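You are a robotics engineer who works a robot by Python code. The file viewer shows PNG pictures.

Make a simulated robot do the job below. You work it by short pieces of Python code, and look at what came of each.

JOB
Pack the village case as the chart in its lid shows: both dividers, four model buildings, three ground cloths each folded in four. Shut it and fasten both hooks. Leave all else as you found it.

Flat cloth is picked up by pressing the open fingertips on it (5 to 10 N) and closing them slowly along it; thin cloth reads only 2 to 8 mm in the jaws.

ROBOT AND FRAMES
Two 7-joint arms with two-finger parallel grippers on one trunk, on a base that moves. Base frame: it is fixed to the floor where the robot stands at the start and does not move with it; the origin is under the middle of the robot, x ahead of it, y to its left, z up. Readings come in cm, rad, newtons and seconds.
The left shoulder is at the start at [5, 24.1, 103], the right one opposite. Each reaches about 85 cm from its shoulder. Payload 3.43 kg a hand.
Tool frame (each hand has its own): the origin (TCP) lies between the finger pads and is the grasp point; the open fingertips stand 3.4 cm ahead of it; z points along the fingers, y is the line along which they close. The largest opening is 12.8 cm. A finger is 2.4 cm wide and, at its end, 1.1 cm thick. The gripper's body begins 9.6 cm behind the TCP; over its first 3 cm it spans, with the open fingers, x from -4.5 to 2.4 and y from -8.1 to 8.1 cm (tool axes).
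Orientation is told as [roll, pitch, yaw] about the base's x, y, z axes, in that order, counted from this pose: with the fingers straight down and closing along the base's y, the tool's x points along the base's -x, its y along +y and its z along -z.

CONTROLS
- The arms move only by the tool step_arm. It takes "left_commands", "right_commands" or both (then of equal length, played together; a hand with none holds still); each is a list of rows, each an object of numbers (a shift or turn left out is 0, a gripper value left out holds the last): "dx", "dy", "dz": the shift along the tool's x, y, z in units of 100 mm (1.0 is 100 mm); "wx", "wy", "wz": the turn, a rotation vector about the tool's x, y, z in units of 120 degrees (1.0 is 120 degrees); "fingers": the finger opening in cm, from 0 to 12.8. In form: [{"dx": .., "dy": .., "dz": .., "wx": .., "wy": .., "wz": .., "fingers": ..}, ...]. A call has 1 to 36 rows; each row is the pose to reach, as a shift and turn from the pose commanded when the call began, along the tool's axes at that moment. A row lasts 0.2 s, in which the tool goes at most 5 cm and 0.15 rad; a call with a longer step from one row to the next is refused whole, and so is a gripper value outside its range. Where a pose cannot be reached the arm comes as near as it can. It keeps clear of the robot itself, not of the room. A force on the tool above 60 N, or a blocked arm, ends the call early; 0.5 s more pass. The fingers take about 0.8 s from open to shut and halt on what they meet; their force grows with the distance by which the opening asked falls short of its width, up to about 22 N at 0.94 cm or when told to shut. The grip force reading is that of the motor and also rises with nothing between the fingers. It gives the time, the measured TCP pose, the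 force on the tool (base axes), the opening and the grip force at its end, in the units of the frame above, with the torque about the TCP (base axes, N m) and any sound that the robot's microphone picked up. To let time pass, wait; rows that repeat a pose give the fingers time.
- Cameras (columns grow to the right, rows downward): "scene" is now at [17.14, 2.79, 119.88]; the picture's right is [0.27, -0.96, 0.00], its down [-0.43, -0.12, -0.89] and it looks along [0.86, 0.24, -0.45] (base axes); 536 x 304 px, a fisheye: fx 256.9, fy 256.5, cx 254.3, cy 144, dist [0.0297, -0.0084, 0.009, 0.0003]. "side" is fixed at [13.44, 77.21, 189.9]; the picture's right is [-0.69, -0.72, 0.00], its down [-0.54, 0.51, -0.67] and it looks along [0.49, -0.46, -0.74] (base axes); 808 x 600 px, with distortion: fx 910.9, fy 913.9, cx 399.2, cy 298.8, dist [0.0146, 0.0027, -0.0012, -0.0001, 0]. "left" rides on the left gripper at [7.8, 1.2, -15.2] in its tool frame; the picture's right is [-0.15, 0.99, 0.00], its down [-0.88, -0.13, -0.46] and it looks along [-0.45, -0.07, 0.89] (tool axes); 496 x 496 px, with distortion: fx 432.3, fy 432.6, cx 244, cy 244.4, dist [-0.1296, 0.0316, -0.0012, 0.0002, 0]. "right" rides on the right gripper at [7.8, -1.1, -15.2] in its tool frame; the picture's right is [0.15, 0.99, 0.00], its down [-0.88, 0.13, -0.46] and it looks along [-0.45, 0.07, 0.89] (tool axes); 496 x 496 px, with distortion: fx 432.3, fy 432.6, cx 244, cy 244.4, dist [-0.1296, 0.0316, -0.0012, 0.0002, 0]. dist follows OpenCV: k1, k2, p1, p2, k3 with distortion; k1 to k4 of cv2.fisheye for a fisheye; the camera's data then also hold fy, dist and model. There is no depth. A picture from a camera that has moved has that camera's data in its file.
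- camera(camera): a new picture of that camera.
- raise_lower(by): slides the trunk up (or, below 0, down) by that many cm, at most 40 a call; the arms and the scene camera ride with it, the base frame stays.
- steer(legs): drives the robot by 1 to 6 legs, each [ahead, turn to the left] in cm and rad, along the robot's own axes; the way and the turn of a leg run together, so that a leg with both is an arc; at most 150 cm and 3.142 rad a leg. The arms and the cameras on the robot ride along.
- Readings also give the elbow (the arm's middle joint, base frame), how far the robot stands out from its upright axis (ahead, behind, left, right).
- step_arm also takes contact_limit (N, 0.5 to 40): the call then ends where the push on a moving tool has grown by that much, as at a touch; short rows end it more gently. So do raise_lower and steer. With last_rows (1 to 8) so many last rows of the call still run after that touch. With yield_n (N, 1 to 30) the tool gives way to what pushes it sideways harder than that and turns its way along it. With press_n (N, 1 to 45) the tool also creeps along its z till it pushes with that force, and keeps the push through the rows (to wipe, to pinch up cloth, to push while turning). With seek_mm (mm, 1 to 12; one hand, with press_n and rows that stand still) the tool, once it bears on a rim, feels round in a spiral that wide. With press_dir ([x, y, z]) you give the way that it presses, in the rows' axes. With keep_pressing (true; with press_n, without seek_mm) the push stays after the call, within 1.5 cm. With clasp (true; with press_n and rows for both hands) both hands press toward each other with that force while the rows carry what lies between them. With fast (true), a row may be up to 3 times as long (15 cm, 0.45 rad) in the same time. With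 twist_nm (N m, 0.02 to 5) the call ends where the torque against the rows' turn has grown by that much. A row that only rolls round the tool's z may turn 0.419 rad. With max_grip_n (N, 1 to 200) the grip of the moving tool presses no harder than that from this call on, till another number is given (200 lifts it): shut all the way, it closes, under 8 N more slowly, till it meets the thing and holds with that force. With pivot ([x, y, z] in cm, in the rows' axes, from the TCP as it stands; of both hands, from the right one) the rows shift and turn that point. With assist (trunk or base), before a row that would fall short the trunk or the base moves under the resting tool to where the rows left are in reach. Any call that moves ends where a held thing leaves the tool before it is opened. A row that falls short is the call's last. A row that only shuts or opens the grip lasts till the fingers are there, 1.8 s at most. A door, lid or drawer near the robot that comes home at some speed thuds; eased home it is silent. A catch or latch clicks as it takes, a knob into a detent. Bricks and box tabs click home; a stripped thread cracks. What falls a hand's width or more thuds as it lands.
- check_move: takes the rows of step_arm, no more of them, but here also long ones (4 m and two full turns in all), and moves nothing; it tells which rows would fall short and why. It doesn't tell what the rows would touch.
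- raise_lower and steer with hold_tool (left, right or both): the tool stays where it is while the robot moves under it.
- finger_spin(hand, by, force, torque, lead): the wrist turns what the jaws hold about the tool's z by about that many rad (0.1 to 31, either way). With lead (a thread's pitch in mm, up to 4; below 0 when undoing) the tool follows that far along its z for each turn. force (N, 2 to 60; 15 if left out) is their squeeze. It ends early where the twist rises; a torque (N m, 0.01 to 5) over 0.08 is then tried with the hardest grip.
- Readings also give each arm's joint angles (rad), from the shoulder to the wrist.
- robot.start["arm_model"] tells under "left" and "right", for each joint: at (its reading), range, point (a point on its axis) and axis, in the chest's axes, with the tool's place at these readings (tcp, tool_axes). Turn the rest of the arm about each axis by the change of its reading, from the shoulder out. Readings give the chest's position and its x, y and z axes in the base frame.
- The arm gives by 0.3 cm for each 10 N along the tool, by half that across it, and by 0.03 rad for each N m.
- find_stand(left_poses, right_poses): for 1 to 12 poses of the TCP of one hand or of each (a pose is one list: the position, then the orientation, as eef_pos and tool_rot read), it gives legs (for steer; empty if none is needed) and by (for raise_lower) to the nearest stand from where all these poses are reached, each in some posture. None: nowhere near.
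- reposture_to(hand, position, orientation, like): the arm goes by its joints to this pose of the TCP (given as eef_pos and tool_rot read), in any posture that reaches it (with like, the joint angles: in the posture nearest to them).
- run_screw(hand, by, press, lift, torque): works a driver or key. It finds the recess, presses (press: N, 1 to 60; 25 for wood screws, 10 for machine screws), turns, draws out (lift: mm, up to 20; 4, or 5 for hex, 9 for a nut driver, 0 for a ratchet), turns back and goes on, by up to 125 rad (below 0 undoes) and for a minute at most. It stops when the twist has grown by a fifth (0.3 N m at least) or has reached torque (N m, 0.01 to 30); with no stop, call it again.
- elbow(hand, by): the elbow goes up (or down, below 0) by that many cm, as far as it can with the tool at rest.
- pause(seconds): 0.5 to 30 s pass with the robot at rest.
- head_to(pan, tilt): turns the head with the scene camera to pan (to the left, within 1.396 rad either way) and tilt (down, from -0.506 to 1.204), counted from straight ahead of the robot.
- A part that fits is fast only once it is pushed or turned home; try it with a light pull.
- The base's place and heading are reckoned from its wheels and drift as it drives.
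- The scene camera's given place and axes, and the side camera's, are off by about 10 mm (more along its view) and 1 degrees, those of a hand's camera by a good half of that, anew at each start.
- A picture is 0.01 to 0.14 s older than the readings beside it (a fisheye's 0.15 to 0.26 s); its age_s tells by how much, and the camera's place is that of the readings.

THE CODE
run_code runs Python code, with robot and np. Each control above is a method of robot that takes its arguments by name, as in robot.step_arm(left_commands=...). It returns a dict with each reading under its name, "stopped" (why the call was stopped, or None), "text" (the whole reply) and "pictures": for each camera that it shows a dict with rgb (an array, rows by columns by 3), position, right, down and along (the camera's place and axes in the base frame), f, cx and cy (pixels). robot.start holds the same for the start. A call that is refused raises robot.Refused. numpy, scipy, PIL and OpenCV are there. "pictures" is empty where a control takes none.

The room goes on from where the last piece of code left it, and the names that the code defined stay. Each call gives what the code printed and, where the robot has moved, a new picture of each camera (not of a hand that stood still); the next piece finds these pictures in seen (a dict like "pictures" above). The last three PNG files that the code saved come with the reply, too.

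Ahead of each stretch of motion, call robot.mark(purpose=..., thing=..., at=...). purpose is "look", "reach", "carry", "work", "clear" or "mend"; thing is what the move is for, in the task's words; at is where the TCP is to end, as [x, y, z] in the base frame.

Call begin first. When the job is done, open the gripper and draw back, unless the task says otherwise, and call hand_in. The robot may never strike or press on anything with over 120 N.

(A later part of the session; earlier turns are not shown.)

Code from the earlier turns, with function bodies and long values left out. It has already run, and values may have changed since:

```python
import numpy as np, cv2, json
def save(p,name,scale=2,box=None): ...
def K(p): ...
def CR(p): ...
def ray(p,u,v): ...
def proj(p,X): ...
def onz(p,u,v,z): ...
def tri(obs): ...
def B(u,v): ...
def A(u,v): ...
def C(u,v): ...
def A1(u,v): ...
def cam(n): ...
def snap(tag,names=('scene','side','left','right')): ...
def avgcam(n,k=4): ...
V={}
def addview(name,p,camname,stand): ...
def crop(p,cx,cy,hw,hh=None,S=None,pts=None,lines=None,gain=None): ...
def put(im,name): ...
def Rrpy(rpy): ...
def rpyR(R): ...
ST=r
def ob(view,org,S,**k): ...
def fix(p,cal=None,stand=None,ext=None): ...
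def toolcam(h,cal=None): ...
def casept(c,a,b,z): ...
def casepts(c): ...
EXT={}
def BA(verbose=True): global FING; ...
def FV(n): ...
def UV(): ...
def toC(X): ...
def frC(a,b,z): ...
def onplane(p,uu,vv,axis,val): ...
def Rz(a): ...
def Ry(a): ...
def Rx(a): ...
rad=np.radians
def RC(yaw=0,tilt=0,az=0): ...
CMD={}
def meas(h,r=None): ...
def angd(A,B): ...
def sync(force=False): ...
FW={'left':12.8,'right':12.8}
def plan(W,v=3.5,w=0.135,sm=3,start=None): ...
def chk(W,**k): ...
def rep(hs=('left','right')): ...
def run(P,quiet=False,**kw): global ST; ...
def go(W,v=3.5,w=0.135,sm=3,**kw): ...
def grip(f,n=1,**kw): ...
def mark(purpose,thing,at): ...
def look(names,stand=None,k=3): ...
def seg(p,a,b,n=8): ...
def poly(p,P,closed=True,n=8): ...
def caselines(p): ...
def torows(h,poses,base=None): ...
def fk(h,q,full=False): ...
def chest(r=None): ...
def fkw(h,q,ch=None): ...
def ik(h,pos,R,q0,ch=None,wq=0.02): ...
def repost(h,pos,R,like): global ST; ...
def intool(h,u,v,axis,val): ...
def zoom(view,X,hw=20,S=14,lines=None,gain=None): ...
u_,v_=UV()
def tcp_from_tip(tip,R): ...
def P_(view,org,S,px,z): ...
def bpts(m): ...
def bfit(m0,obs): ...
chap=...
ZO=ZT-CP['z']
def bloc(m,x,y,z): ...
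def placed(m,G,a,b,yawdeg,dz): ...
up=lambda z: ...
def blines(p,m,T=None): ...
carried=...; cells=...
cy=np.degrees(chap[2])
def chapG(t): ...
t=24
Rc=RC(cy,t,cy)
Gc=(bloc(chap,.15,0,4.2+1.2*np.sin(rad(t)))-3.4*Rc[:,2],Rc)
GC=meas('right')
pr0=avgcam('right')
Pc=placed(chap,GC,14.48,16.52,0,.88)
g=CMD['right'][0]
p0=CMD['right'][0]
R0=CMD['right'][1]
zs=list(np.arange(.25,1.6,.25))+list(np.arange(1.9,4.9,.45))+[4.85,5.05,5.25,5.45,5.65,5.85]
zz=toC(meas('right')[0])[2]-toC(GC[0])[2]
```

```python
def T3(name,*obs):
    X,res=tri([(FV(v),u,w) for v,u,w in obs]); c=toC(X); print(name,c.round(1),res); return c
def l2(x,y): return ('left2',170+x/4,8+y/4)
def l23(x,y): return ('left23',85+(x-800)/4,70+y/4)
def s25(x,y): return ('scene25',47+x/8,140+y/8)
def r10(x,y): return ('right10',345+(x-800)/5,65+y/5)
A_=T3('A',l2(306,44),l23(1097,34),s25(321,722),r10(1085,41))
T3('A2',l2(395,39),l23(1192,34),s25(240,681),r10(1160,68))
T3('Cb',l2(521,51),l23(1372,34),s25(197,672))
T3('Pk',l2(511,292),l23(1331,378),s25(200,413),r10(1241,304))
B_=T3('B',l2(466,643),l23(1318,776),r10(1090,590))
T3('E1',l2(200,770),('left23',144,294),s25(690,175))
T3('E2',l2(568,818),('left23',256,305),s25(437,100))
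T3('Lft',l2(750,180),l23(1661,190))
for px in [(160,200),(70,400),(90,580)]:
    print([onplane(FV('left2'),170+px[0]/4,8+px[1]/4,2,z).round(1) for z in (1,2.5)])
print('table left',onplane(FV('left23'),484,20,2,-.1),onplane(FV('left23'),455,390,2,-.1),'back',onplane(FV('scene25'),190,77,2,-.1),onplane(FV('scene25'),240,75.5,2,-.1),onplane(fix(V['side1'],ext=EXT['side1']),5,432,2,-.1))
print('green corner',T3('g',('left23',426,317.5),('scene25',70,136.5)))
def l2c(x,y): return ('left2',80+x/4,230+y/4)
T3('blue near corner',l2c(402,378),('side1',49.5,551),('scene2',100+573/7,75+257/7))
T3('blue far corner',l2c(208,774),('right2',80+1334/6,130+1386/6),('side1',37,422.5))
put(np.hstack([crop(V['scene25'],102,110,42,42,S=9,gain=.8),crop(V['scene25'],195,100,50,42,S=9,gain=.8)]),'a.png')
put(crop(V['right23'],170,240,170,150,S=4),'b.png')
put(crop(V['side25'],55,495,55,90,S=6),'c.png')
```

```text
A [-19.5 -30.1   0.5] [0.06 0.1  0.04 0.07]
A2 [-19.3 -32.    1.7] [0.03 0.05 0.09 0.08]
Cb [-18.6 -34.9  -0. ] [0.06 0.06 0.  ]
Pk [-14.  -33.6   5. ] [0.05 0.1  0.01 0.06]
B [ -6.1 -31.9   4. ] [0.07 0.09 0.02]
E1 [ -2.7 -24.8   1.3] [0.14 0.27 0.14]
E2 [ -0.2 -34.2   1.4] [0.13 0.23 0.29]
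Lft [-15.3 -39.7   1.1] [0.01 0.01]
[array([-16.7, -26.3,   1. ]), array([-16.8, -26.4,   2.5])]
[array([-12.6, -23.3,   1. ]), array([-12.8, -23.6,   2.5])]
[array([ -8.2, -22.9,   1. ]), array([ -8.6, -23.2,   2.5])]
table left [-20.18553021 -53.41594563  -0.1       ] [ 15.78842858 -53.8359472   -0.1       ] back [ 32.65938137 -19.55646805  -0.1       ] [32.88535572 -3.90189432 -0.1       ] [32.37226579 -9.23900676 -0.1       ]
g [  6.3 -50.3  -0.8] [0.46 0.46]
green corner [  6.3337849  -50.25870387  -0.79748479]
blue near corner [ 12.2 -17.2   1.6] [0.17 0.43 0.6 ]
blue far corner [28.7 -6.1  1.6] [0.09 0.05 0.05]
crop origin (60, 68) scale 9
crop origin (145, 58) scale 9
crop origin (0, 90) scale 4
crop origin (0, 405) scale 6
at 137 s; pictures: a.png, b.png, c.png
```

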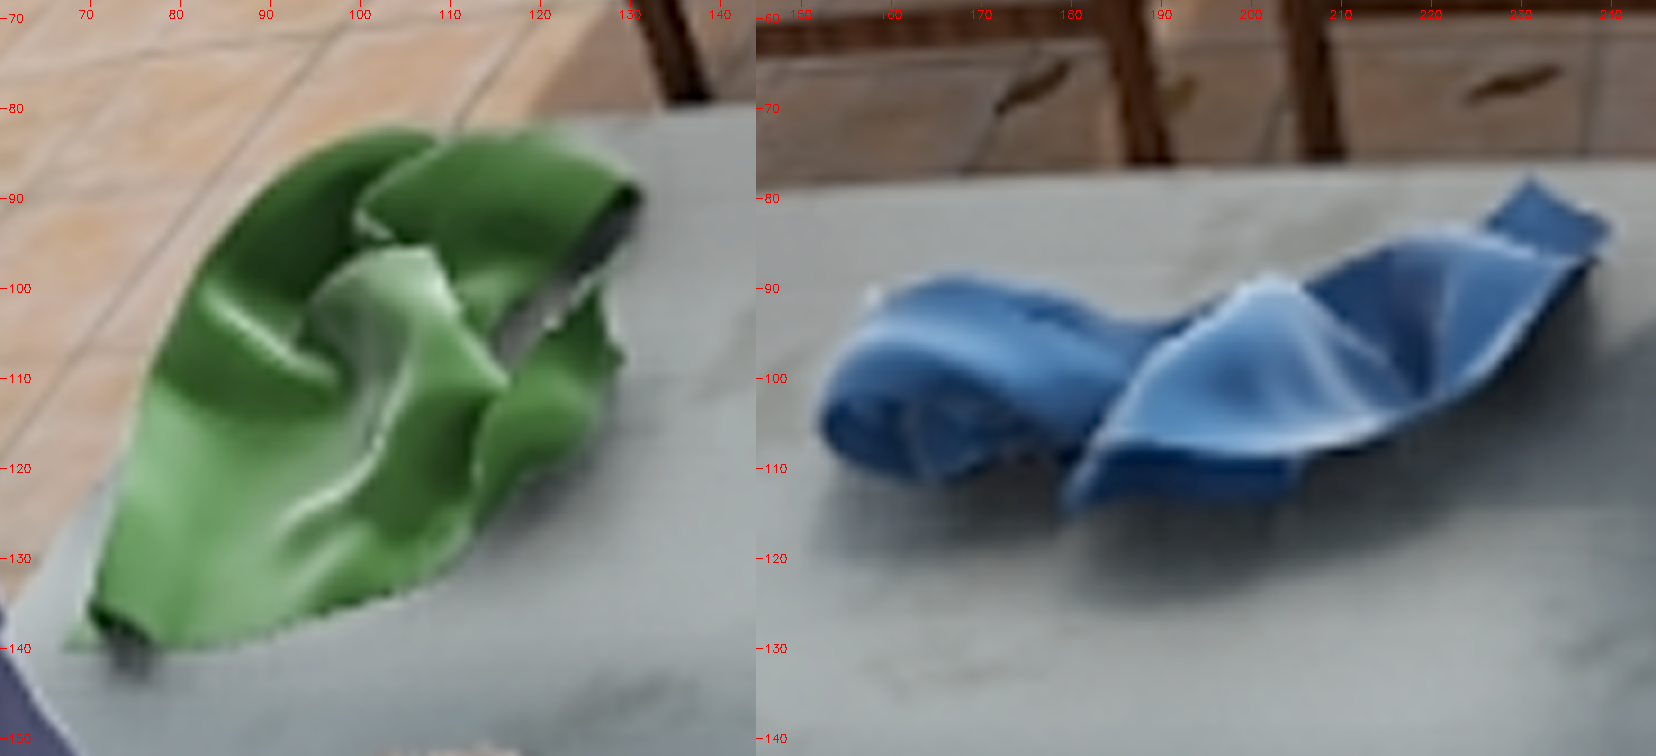

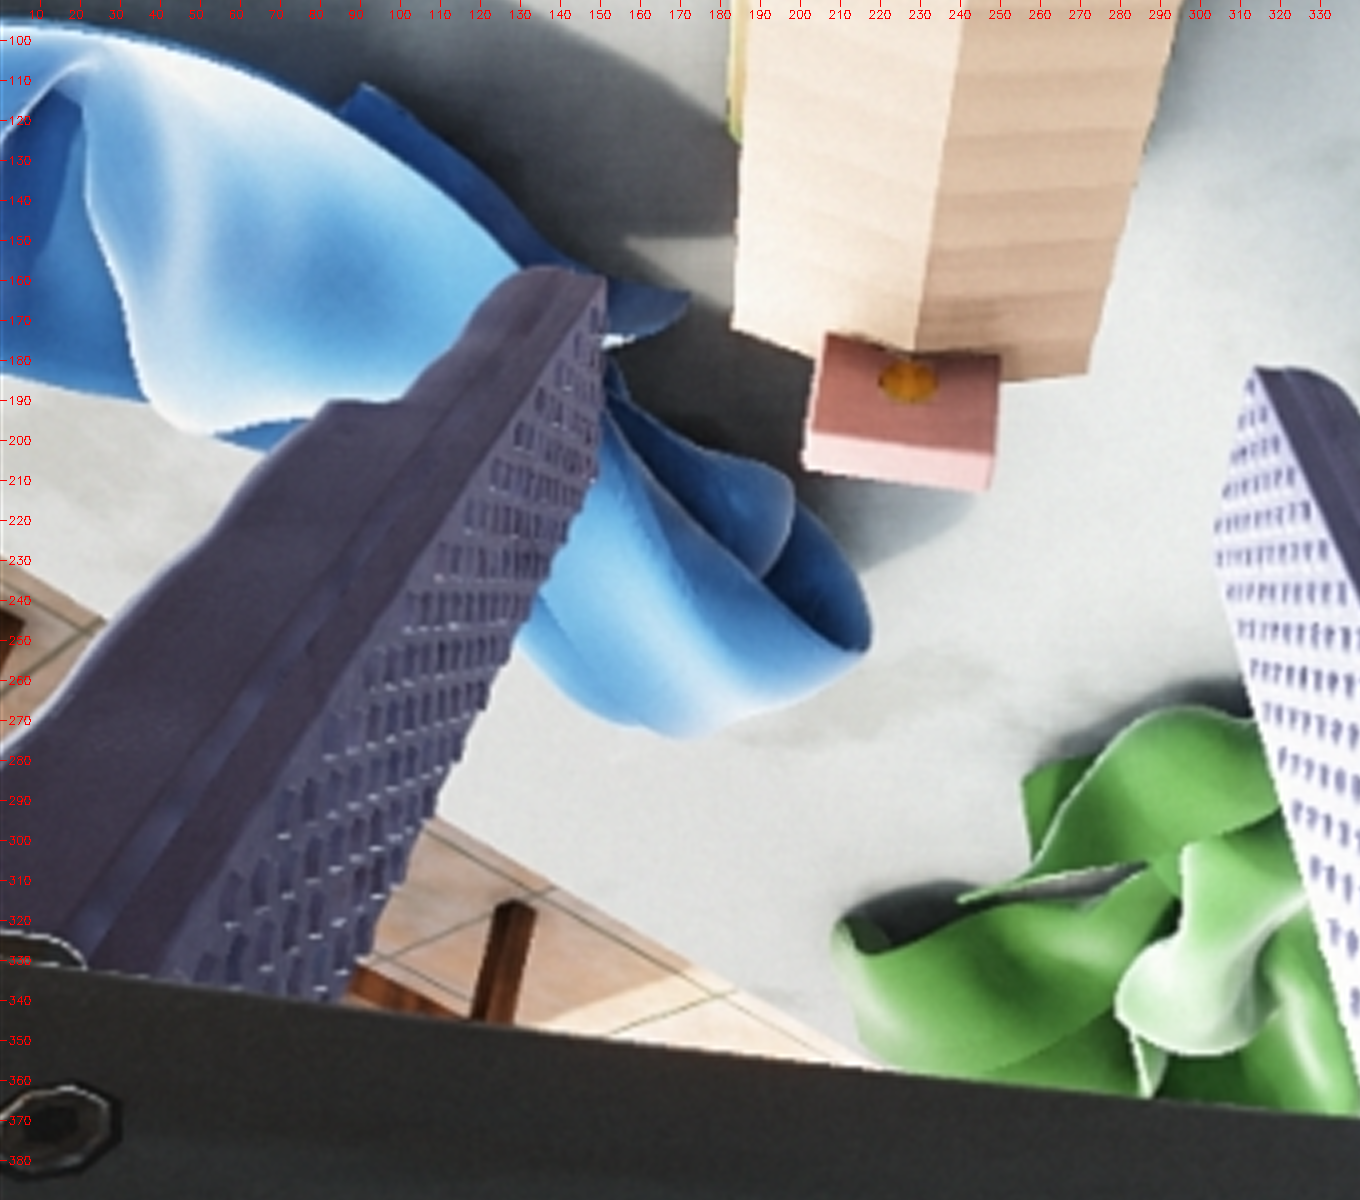

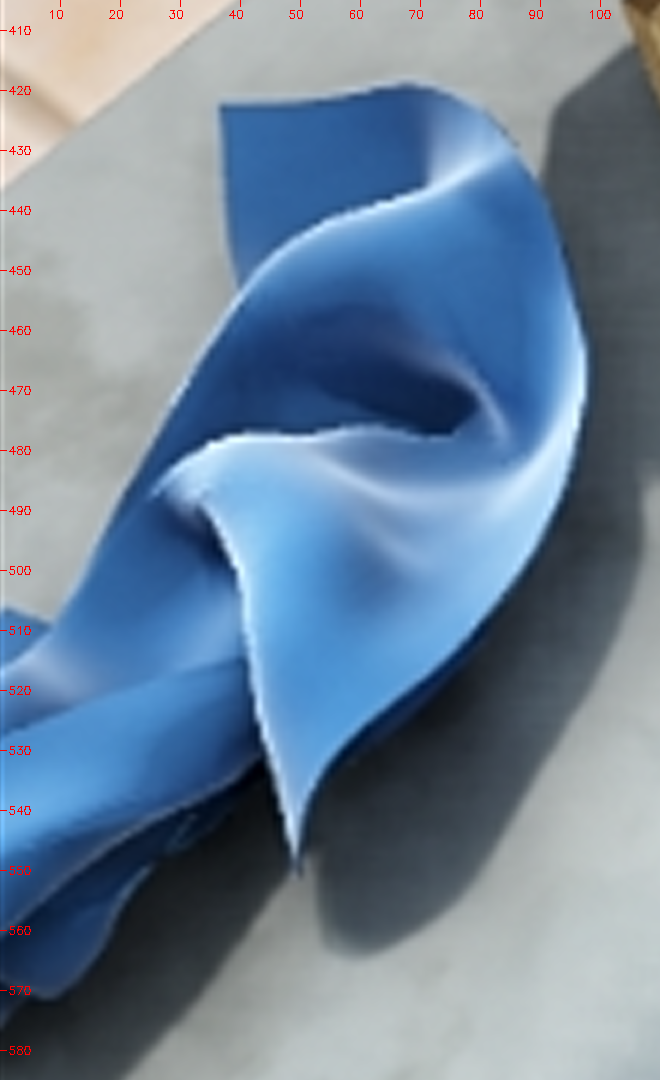

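```python
def ab(az): return np.array([np.cos(rad(az)),-np.sin(rad(az))])
def tipC(a,b,z,R): return frC(a,b,z+ZO)-3.4*R[:,2]
ce=np.array([-19.5,-30.1])+2.2*ab(-53)+0.9*ab(37)
Rg=RC(-53)
W={'left':[(tipC(ce[0],ce[1],6.5,Rg),Rg,4.0)]}
r=chk({'left':W['left']+[(tipC(ce[0],ce[1],0,Rg),Rg),(tipC(-16,-26,20,Rg),Rg),(tipC(-12,-20,45,RC(-80)),RC(-80))]})
mark('reach','brown ground cloth',tipC(ce[0],ce[1],0,Rg))
go(W)
i=look(['left','scene'])
def fingmarks(p,c,R,w,z=0):
    L=[]
    for sgn in(-1,1):
        L+=poly(p,[frC(c[0],c[1],z+ZO)+R@np.array([x,sgn*y,0]) for x,y in((-1.2,w/2),(1.2,w/2),(1.2,w/2+1.1),(-1.2,w/2+1.1))],n=2)
    return L
p=FV('left%d'%i); put(crop(p,248,170,170,170,S=4,lines=fingmarks(p,ce,Rg,4.0,.5),gain=.8),'a.png')
```

```text
24 rows: left hand would fall short: row 23, 24 (row 23: joint 3, 6 at its end (1 is at the shoulder); short by 0.5 cm and 0.0 rad; the last pose is in reach with the trunk moved by 5.0 cm; with assist the robot looks for a place from which the rows are in reach)
t 139.0 stopped: None []
left C [-17.4  -29.02   9.56] rpy [ -0.1  -0.2 -53.4] F [-0.2, 0.5, -0.3] w 4.0 g 0.1 q [1.787, 1.365, -1.573, 2.238, 1.738, -1.703, -0.038] elb [-38. -51.  29.]
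views 26
crop origin (78, 0) scale 4
at 139 s; pictures: scene, left, side, a.png
```

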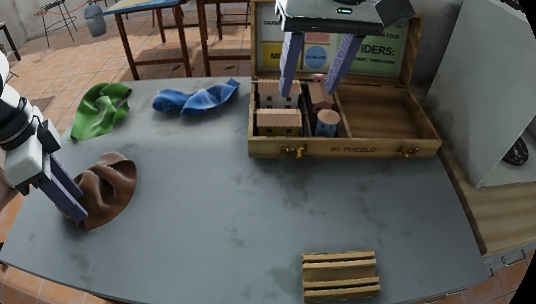

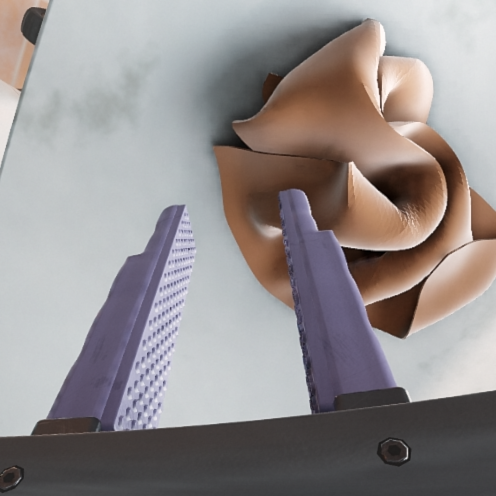

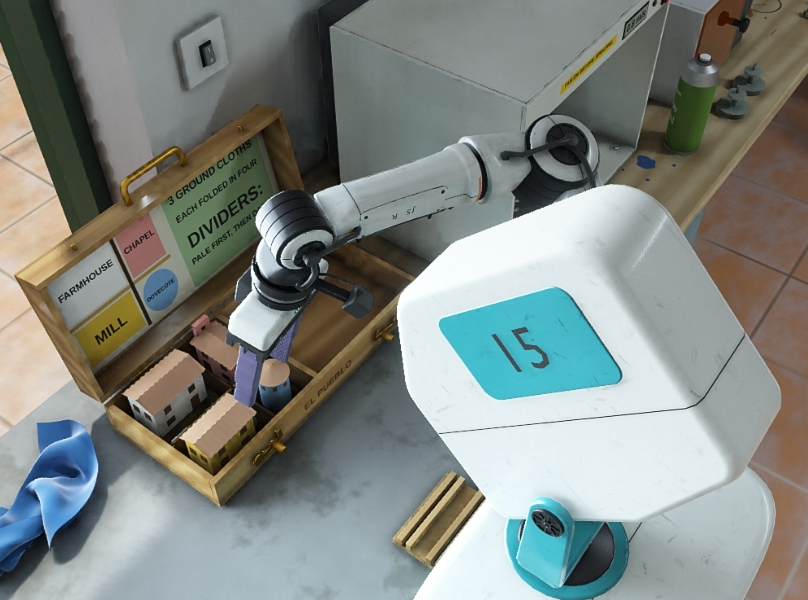

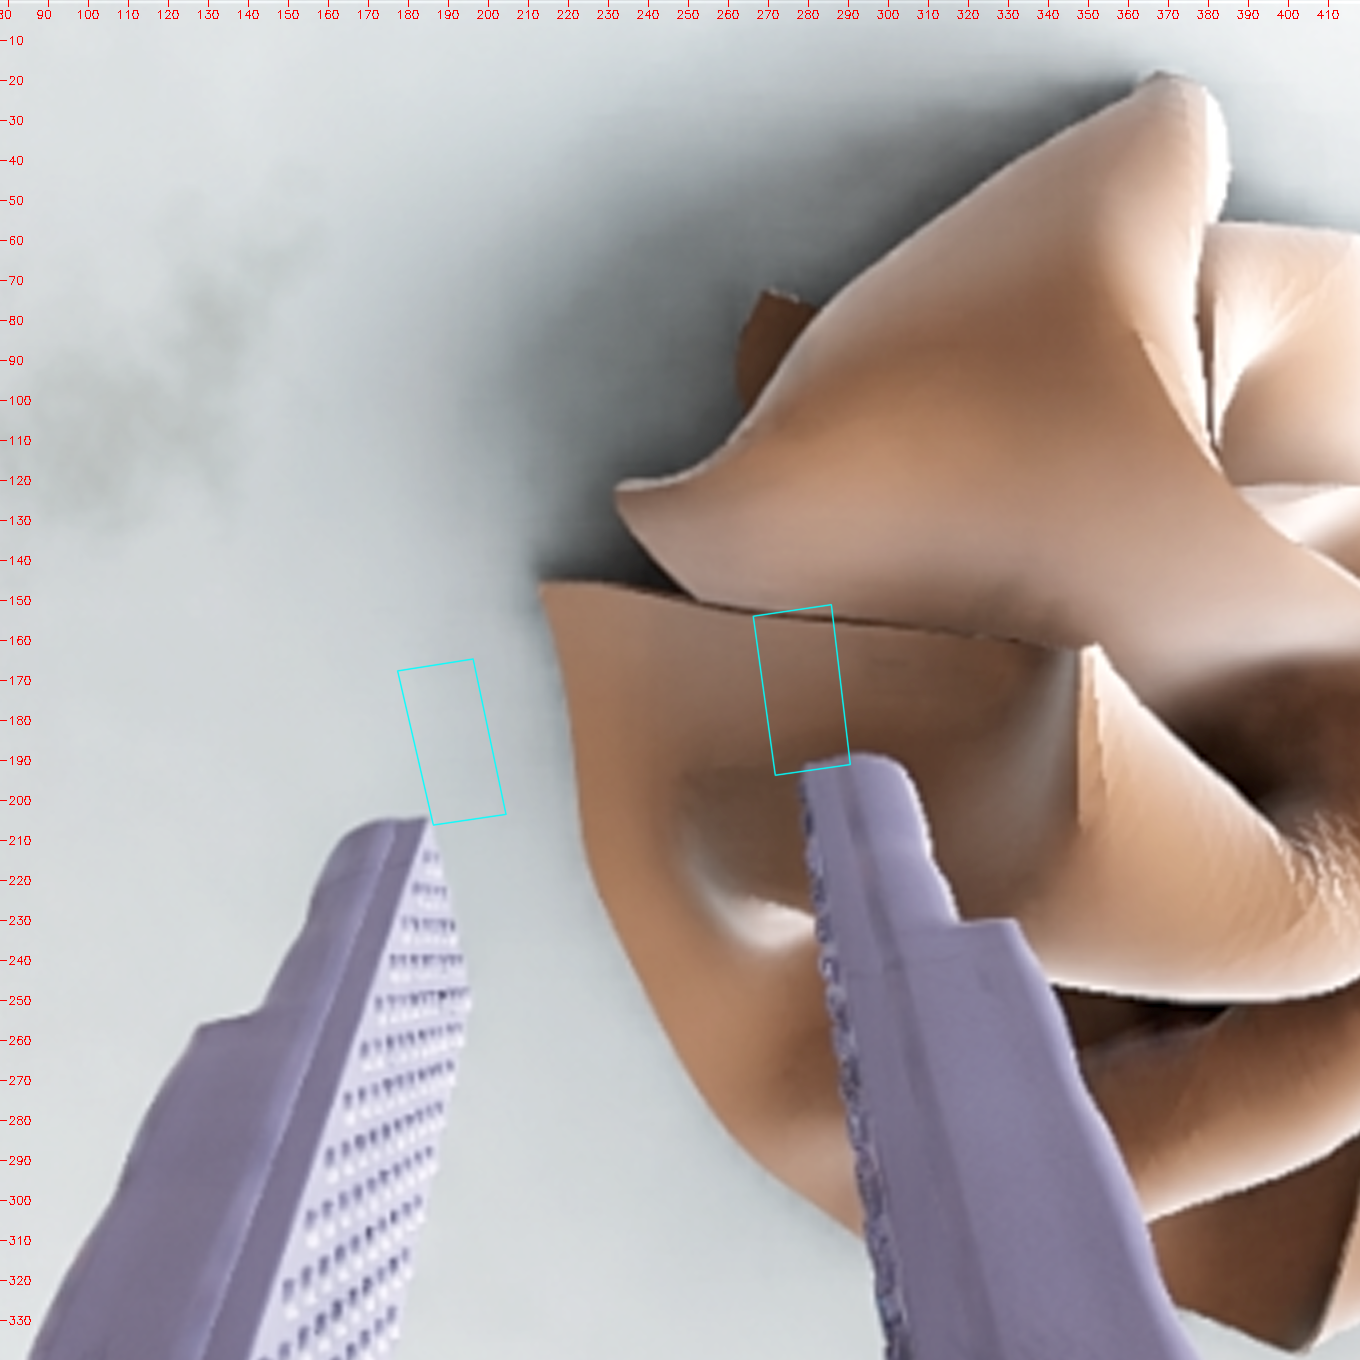

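```python
ce=np.array([-19.5,-30.1])+2.6*ab(-53)+1.0*ab(37)
Rg=RC(-53,2,37)
mark('reach','brown ground cloth',tipC(ce[0],ce[1],0,Rg))
go({'left':[(tipC(ce[0],ce[1],1.6,Rg),Rg,4.0)]},v=2)
def touchdown(hs,lim=6,zmin=-.5,step=.2):
    P={}
    n=max(int(np.ceil((toC(CMD[h][0]+3.4*CMD[h][1][:,2])[2]-ZO-zmin)/step)) for h in hs)
    for h in hs:
        d=toC(CMD[h][0]+3.4*CMD[h][1][:,2])[2]-ZO-zmin
        P[h]=[(CMD[h][0]-up(d*k/n),CMD[h][1],None) for k in range(1,n+1)]
    run(P,contact_limit=lim)
    for h in hs: print(h,'tip',tip(h))
def tip(h):
    P,R=meas(h); return (toC(P+3.4*R[:,2])-[0,0,ZO]).round(2)
touchdown(['left'])
i=look(['left'])
save(V['left%d'%i],'a.png',2.5)
```

```text
t 140.3 stopped: None []
left C [-17.21 -28.66   4.65] rpy [  1.9  -0.1 -53.3] F [-0.3, 0.3, -0.9] w 4.0 g 0.0 q [1.676, 1.367, -1.634, 2.285, 1.58, -1.583, -0.005] elb [-38. -51.  28.]
t 142.7 stopped: stopped in row 9 (left hand): the force on the tool changed by as much as was asked; the commanded pose now lies on the row's line, as far along as the tool got []
left C [-17.12 -28.65   3.42] rpy [  2.2  -0.1 -53.3] F [-0.9, 0.2, 1.7] w 4.0 g 0.1 q [1.644, 1.365, -1.649, 2.286, 1.539, -1.555, 0.0] elb [-37. -51.  27.]
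left tip [-17.01 -28.73   0.24]
views 27
at 143 s; pictures: scene, left, side, a.png
```

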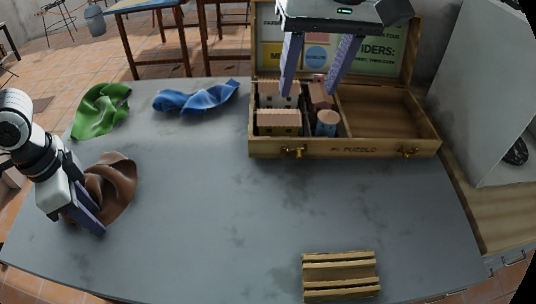

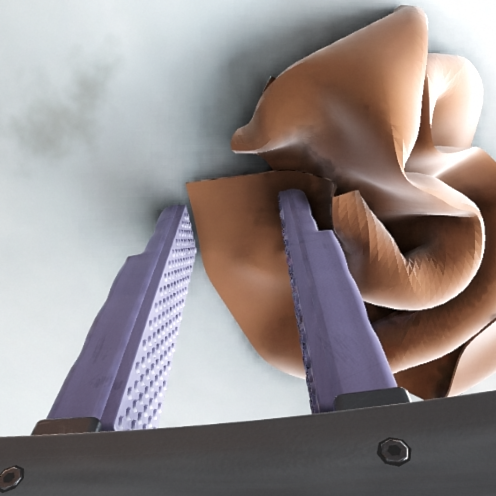

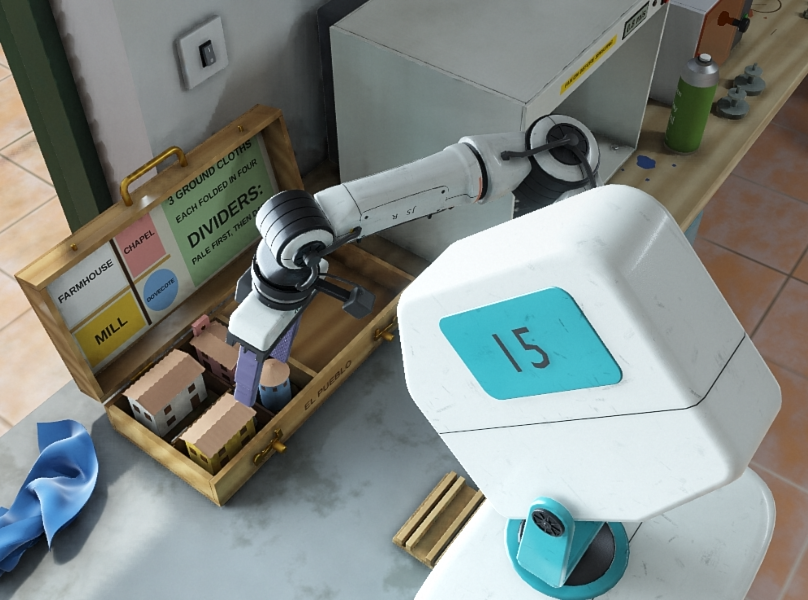

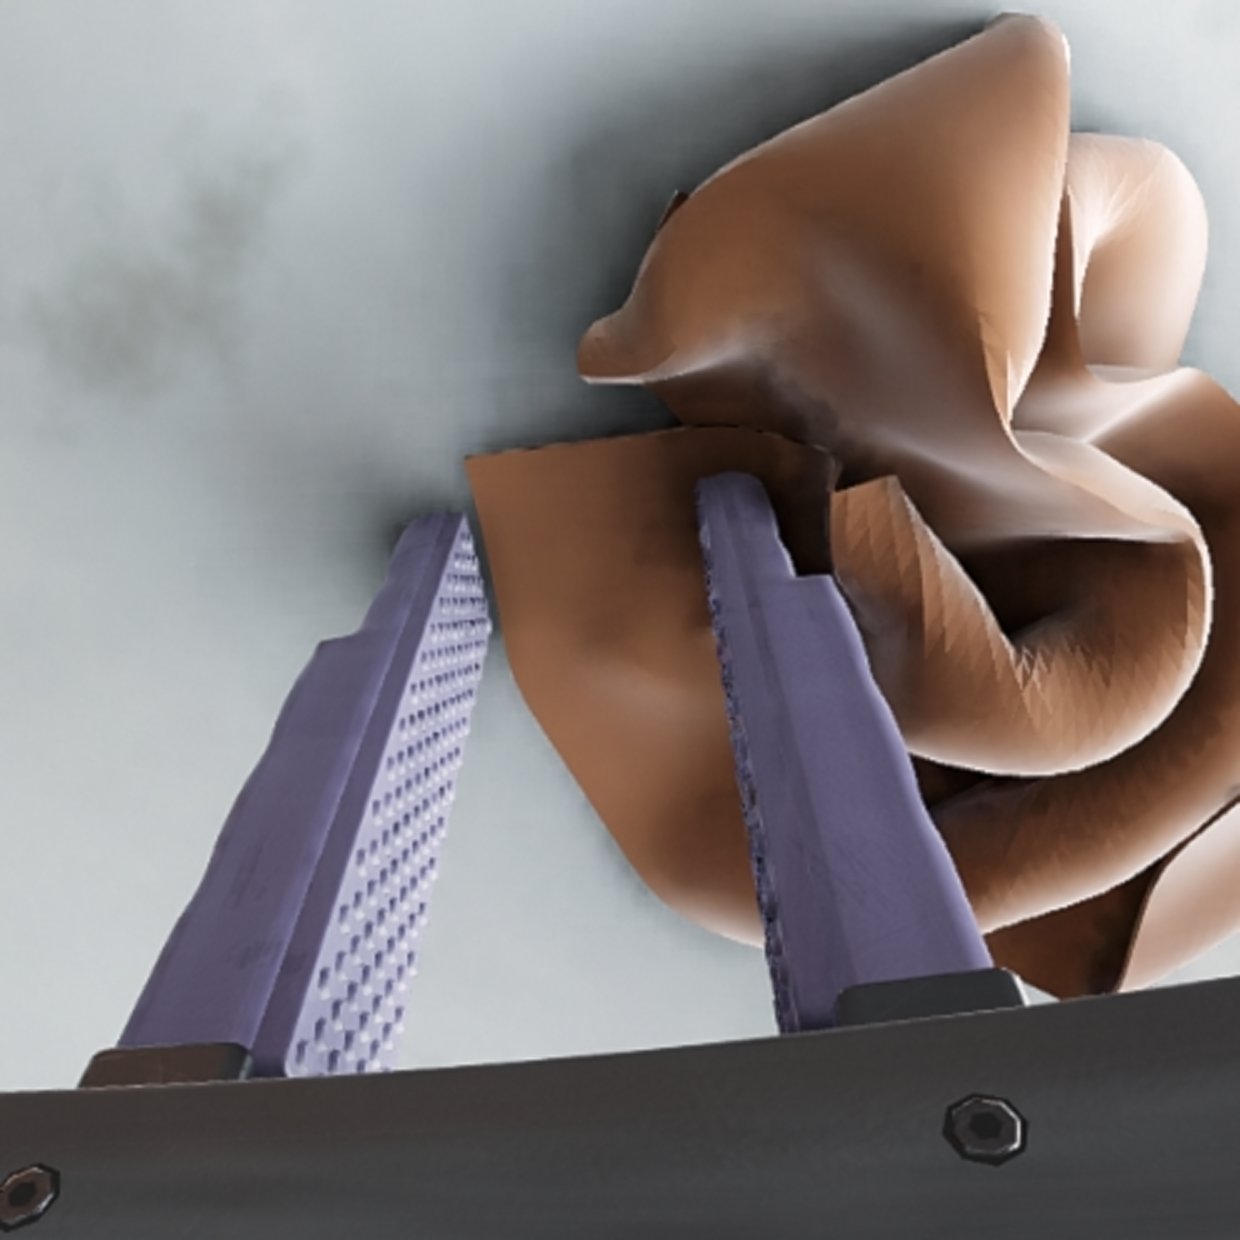

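```python
def pinch(hs,press=6,step=.45):
    n=max(int(np.ceil(FW[h]/step)) for h in hs)
    P={h:[(CMD[h][0],CMD[h][1],FW[h])]*2+[(CMD[h][0],CMD[h][1],FW[h]*(1-k/n)) for k in range(1,n+1)]+[(CMD[h][0],CMD[h][1],0)]*3 for h in hs}
    run(P,press_n=press)
    for h in hs: print(h,'tip',tip(h))
mark('work','brown ground cloth',CMD['left'][0])
pinch(['left'],5)
i=look(['left'])
save(V['left%d'%i],'a.png',2.5)
```

```text
t 152.4 stopped: None []
left C [-17.11 -28.62   3.44] rpy [  2.2  -0.1 -53.4] F [-0.3, 0.5, 5.3] w 0.43 g 6.5 q [1.637, 1.363, -1.642, 2.285, 1.541, -1.557, -0.002] elb [-37. -51.  27.]
left tip [-17.   -28.69   0.26]
views 28
at 152 s; pictures: scene, left, side, a.png
```

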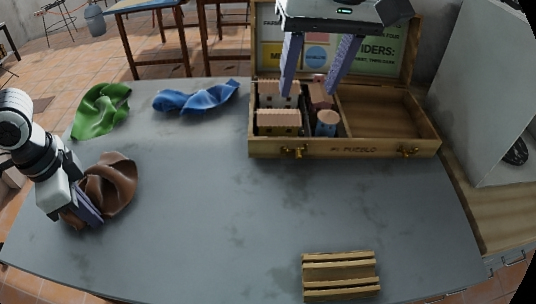

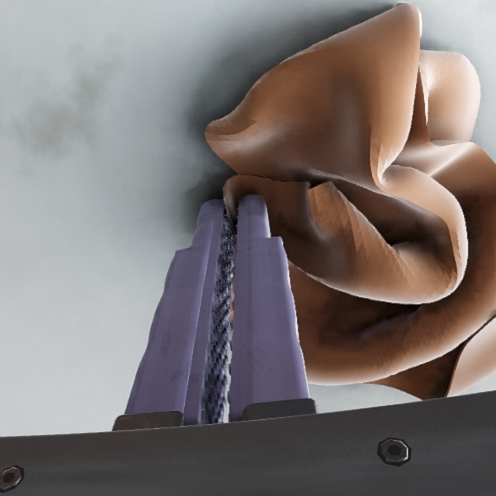

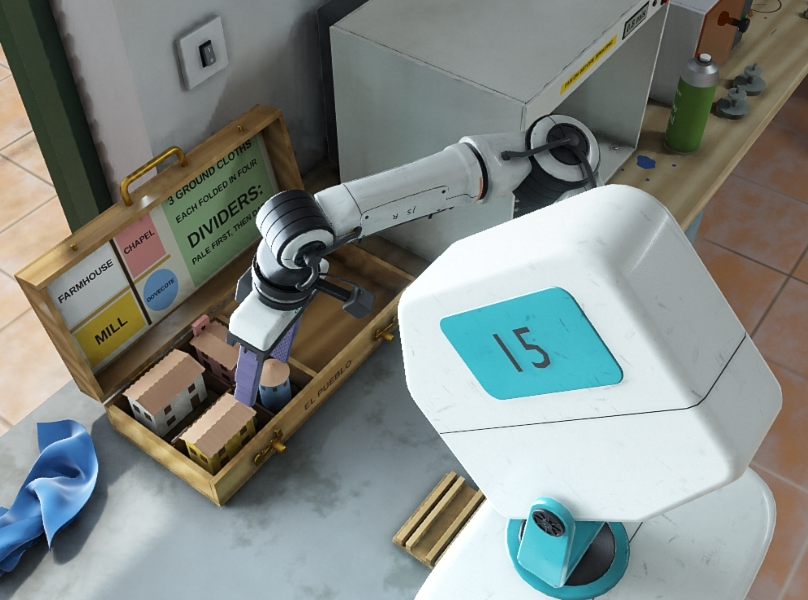

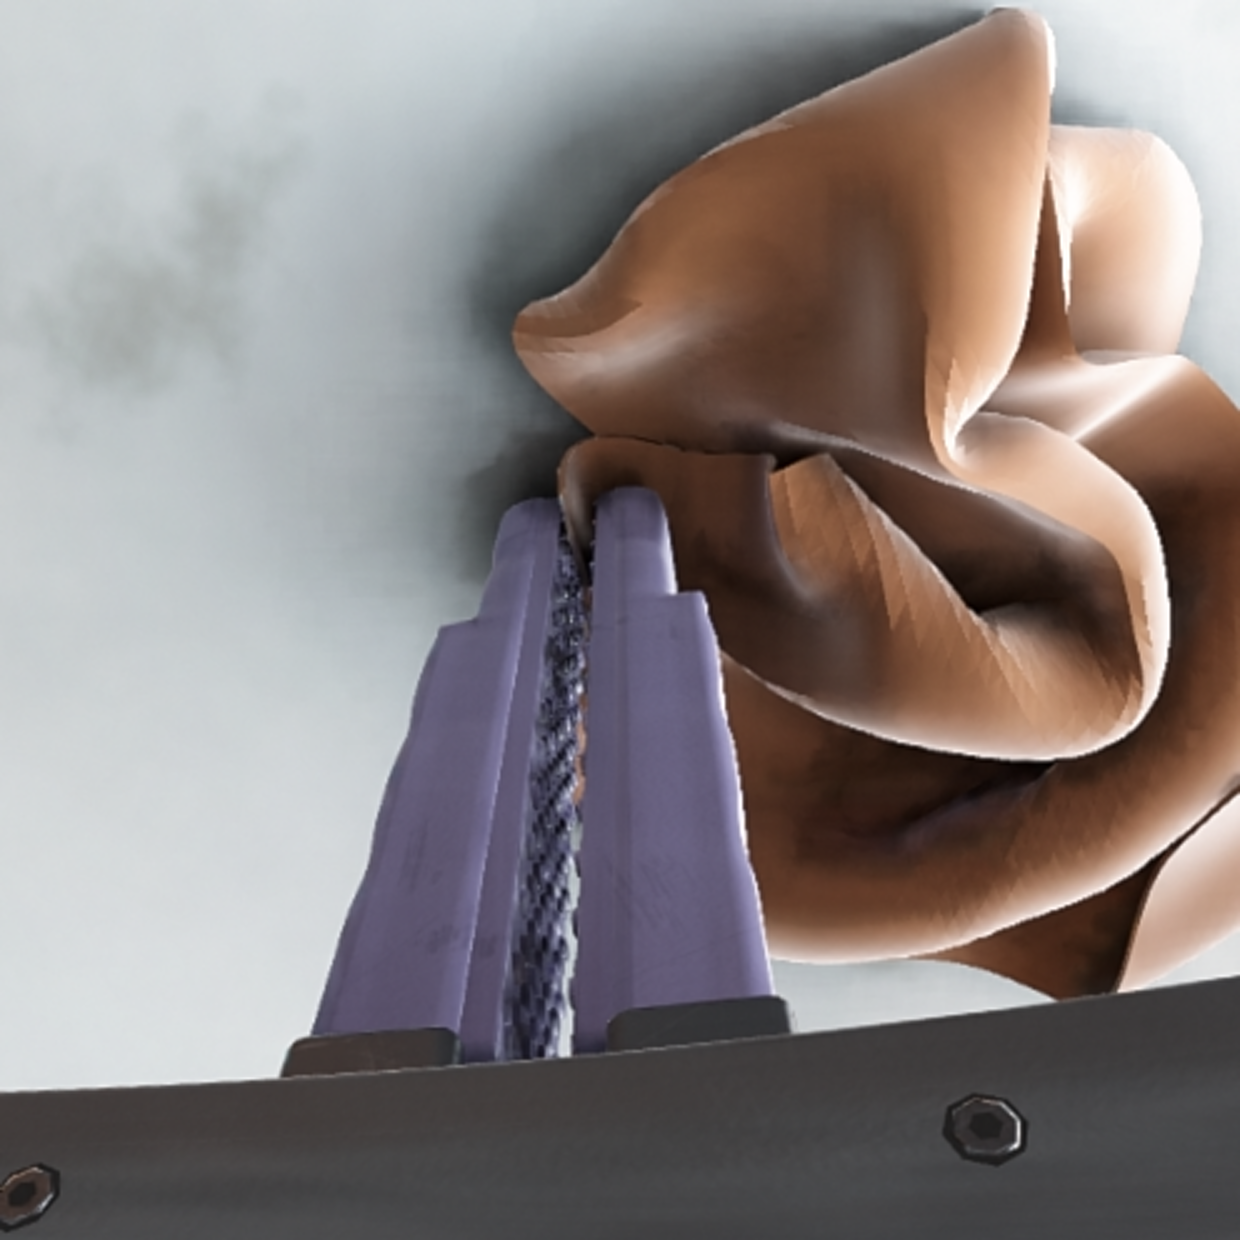

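```python
print(ST['text'][-400:])
mark('carry','brown ground cloth',tipC(-12,-20,44,RC(-80)))
go({'left':[(CMD['left'][0]+up(3),None,None,1.2),(tipC(-18,-26,10,RC(-56)),RC(-56),None,2.2)]})
i=look(['left','scene'])
save(V['left%d'%i],'a.png',2)
put(crop(V['scene%d'%i],110,170,100,90,S=5,gain=.7),'b.png')
```

```text
288, 1.456, -2.154]
right_elbow: [58.3, 11.5, 127.2]
left joints allow a turn about the tool's z of: [2.967, -2.967]
trunk travel left (down, up): [-30.3, 9.8]
robot x, y, heading: [23.27, 41.88, 0.147]
stands out: [52.0, 28.0, 60.0, 42.0]
chest position: [23.12, 42.09, 113.15]
chest axes: [[0.9891, 0.1474, 0.0005], [-0.1474, 0.9891, 0.0004], [-0.0004, -0.0004, 1.0]]
head pan, tilt: [0.002, 0.798]
t 154.5 stopped: None []
left C [-18.03 -26.07  12.97] rpy [ -0.2   0.1 -55.9] F [-0.4, 0.5, -0.9] w 0.32 g 3.2 q [1.799, 1.265, -1.457, 2.246, 1.84, -1.785, 0.049] elb [-35. -50.  30.]
views 29
crop origin (10, 80) scale 5
at 154 s; pictures: scene, left, side, a.png, b.png
```

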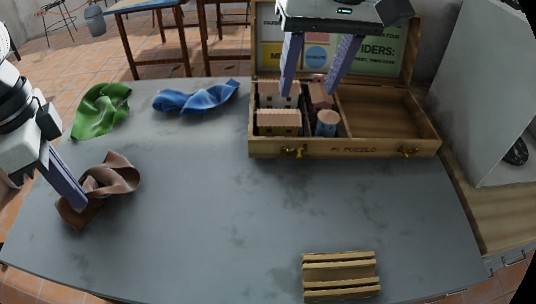

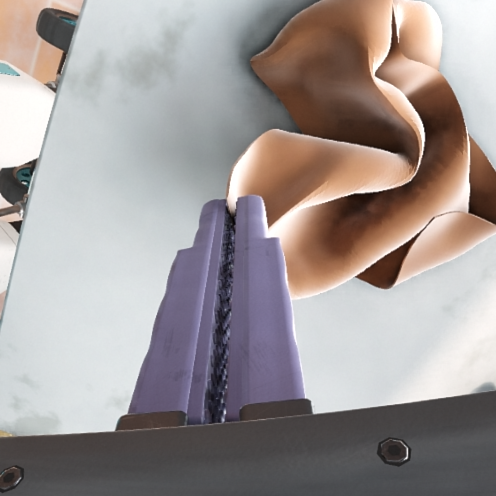

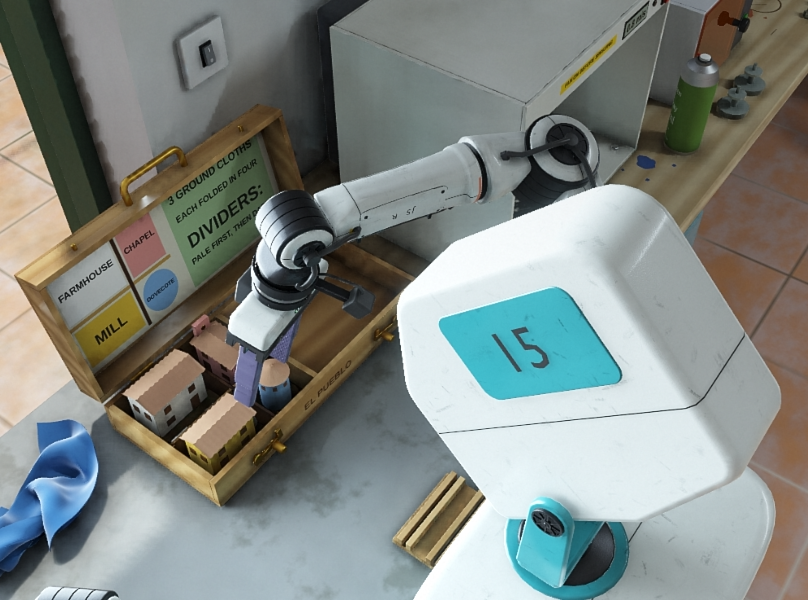

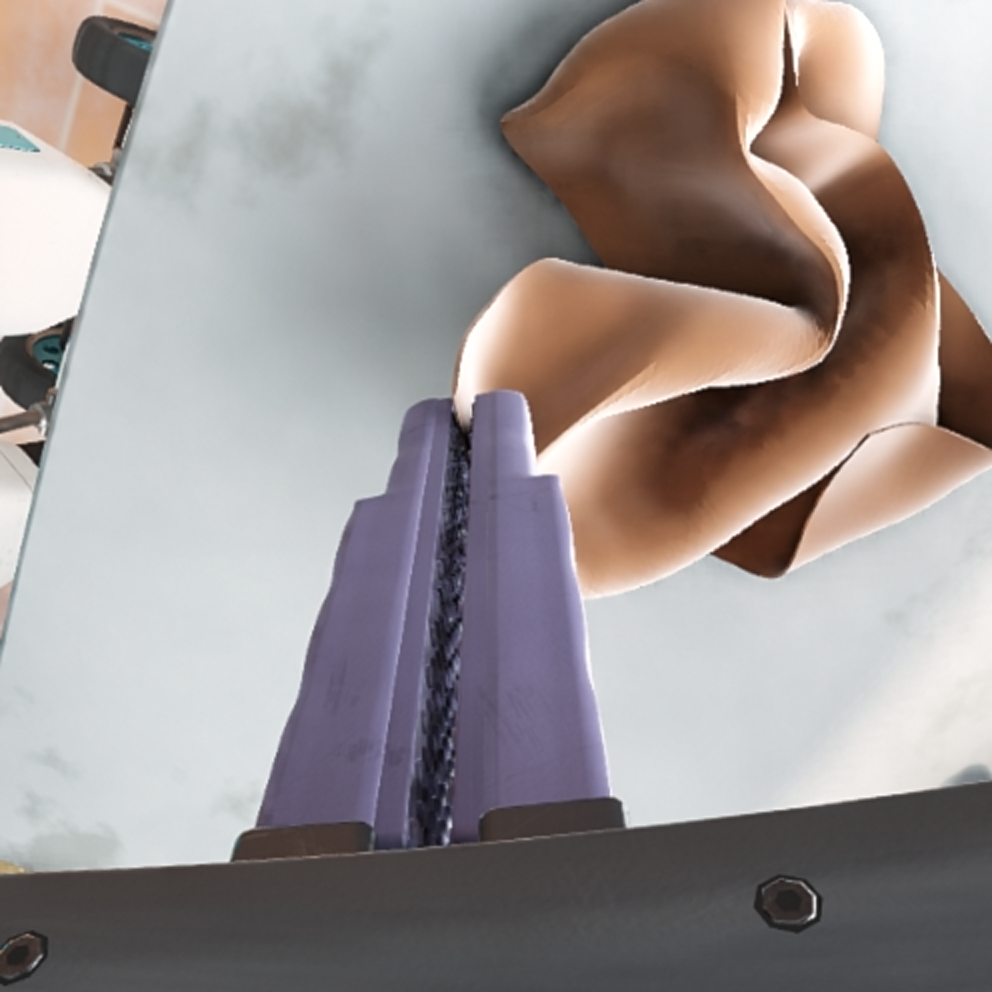

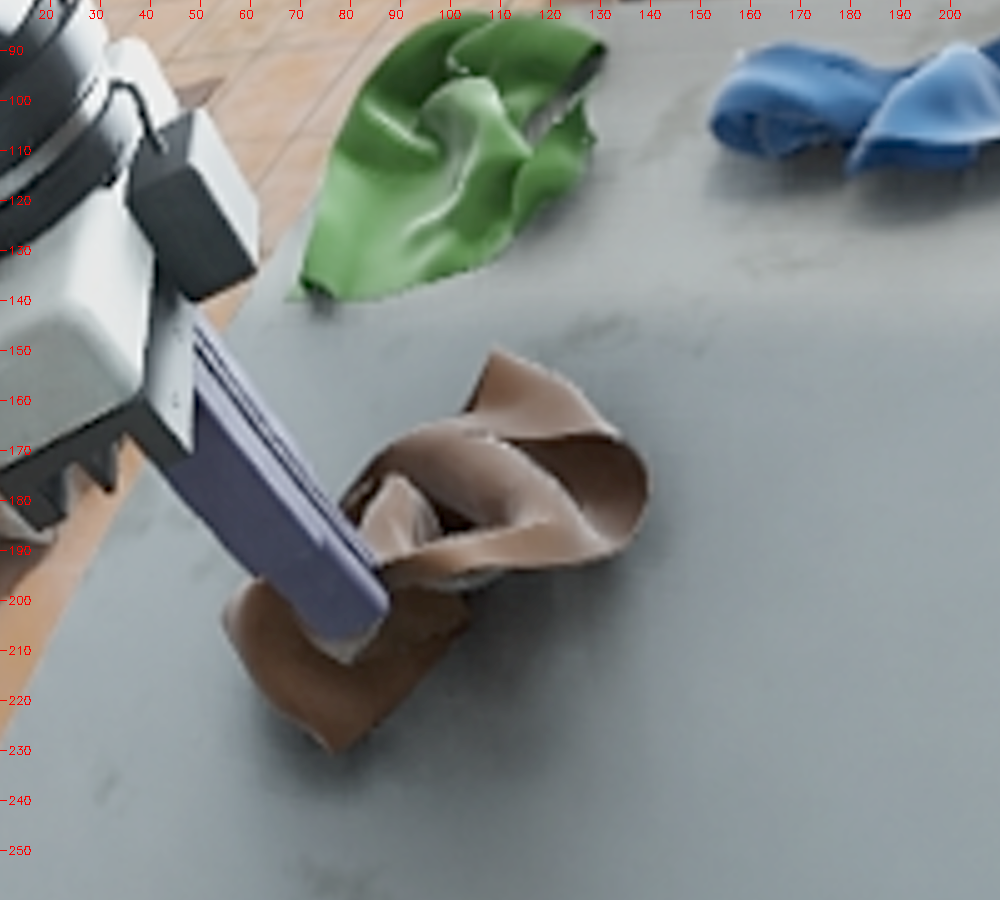

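```python
mark('work','brown ground cloth',CMD['left'][0])
ST=robot.step_arm(left_commands=[dict(fingers=0)]); rep(('left',))
p=avgcam('left'); put(np.hstack([crop(V['left28'],232,215,45,S=6),crop(V['left29'],232,215,45,S=6),crop(p,232,215,45,S=6)]),'a.png')
```

```text
t 154.8 stopped: None []
left C [-18.01 -26.06  13.  ] rpy [ -0.2   0.1 -55.9] F [-0.5, 0.2, -0.9] w 0.32 g 3.4 q [1.799, 1.264, -1.456, 2.244, 1.841, -1.785, 0.049] elb [-35. -50.  30.]
crop origin (187, 170) scale 6
crop origin (187, 170) scale 6
crop origin (187, 170) scale 6
at 155 s; pictures: scene, side, a.png
```

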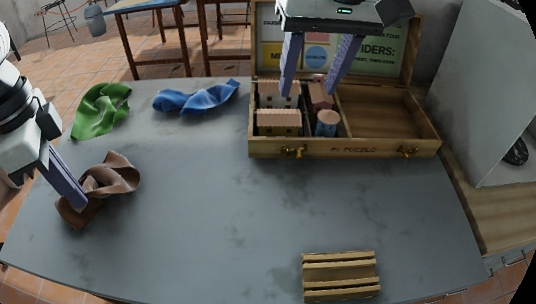

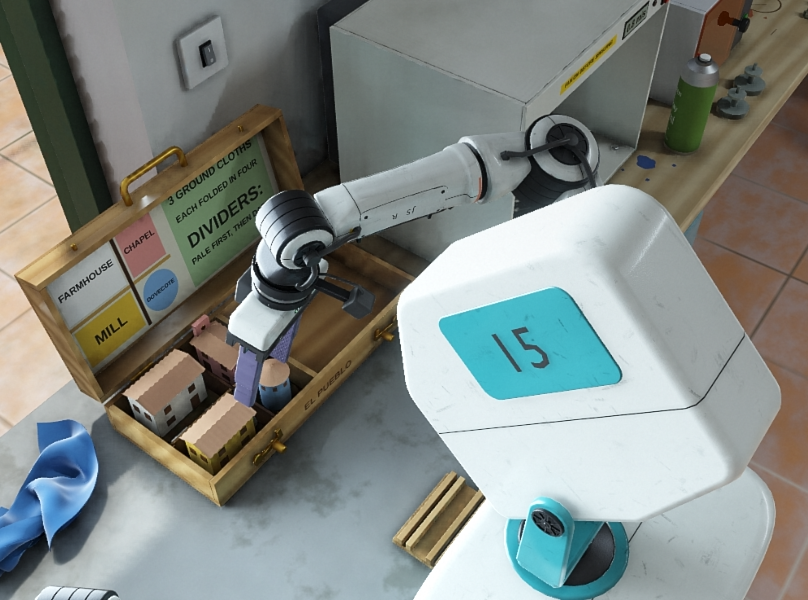

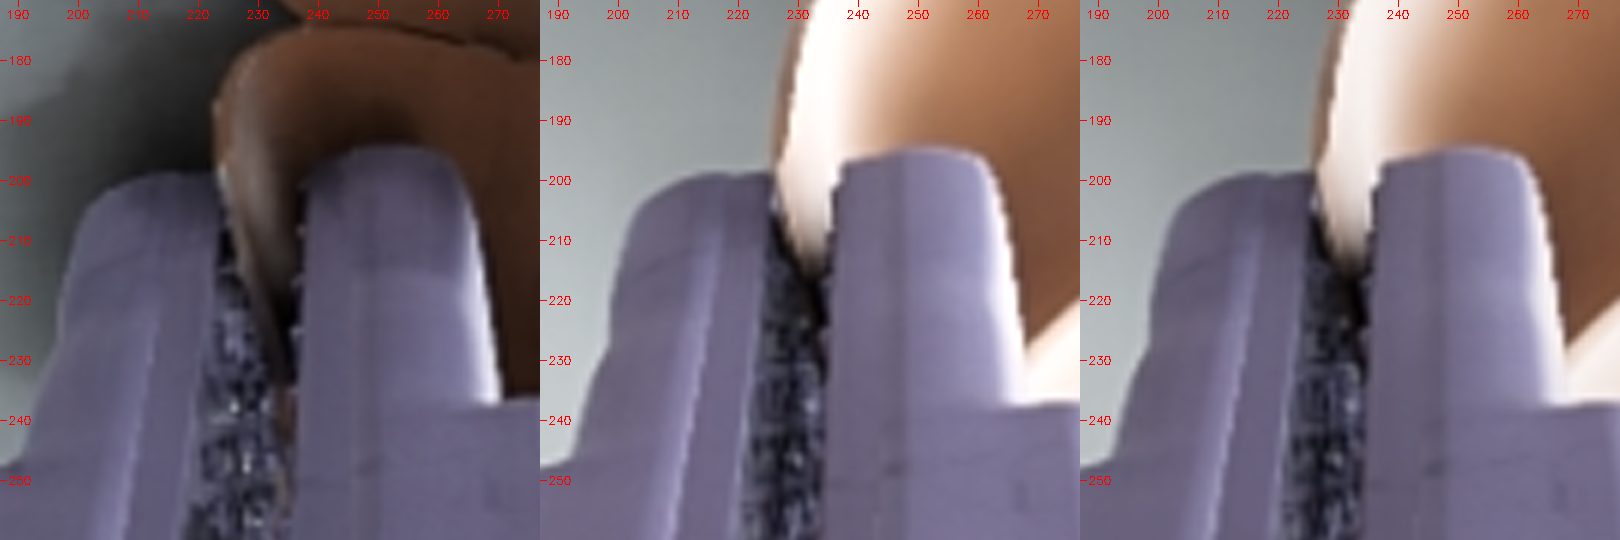

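```python
Rh=RC(-80,25,-80)
W={'left':[(tipC(-14,-24,25,RC(-68,10,-68)),RC(-68,10,-68)),(tipC(-10,-19,44,Rh),Rh)]}
r=chk(W,v=2.5)
if 'every row' in r['text']:
    mark('carry','brown ground cloth',W['left'][-1][0])
    go(W,v=2.5)
    ST=robot.pause(seconds=1.0)
    i=look(['left','scene','side','right'])
    put(crop(V['scene%d'%i],130,130,130,130,S=4,gain=.7),'b.png')
```

```text
17 rows: every row is in reach
t 158.6 stopped: None []
left C [-10.24 -20.48  46.69] rpy [  0.  -24.8 -80. ] F [-0.2, -0.1, -2.1] w 0.32 g 3.3 q [2.494, 0.714, -1.651, 1.103, 2.389, -2.012, -0.635] elb [-31. -40.  47.]
views 30
crop origin (0, 0) scale 4
at 166 s; pictures: scene, left, side, b.png
```

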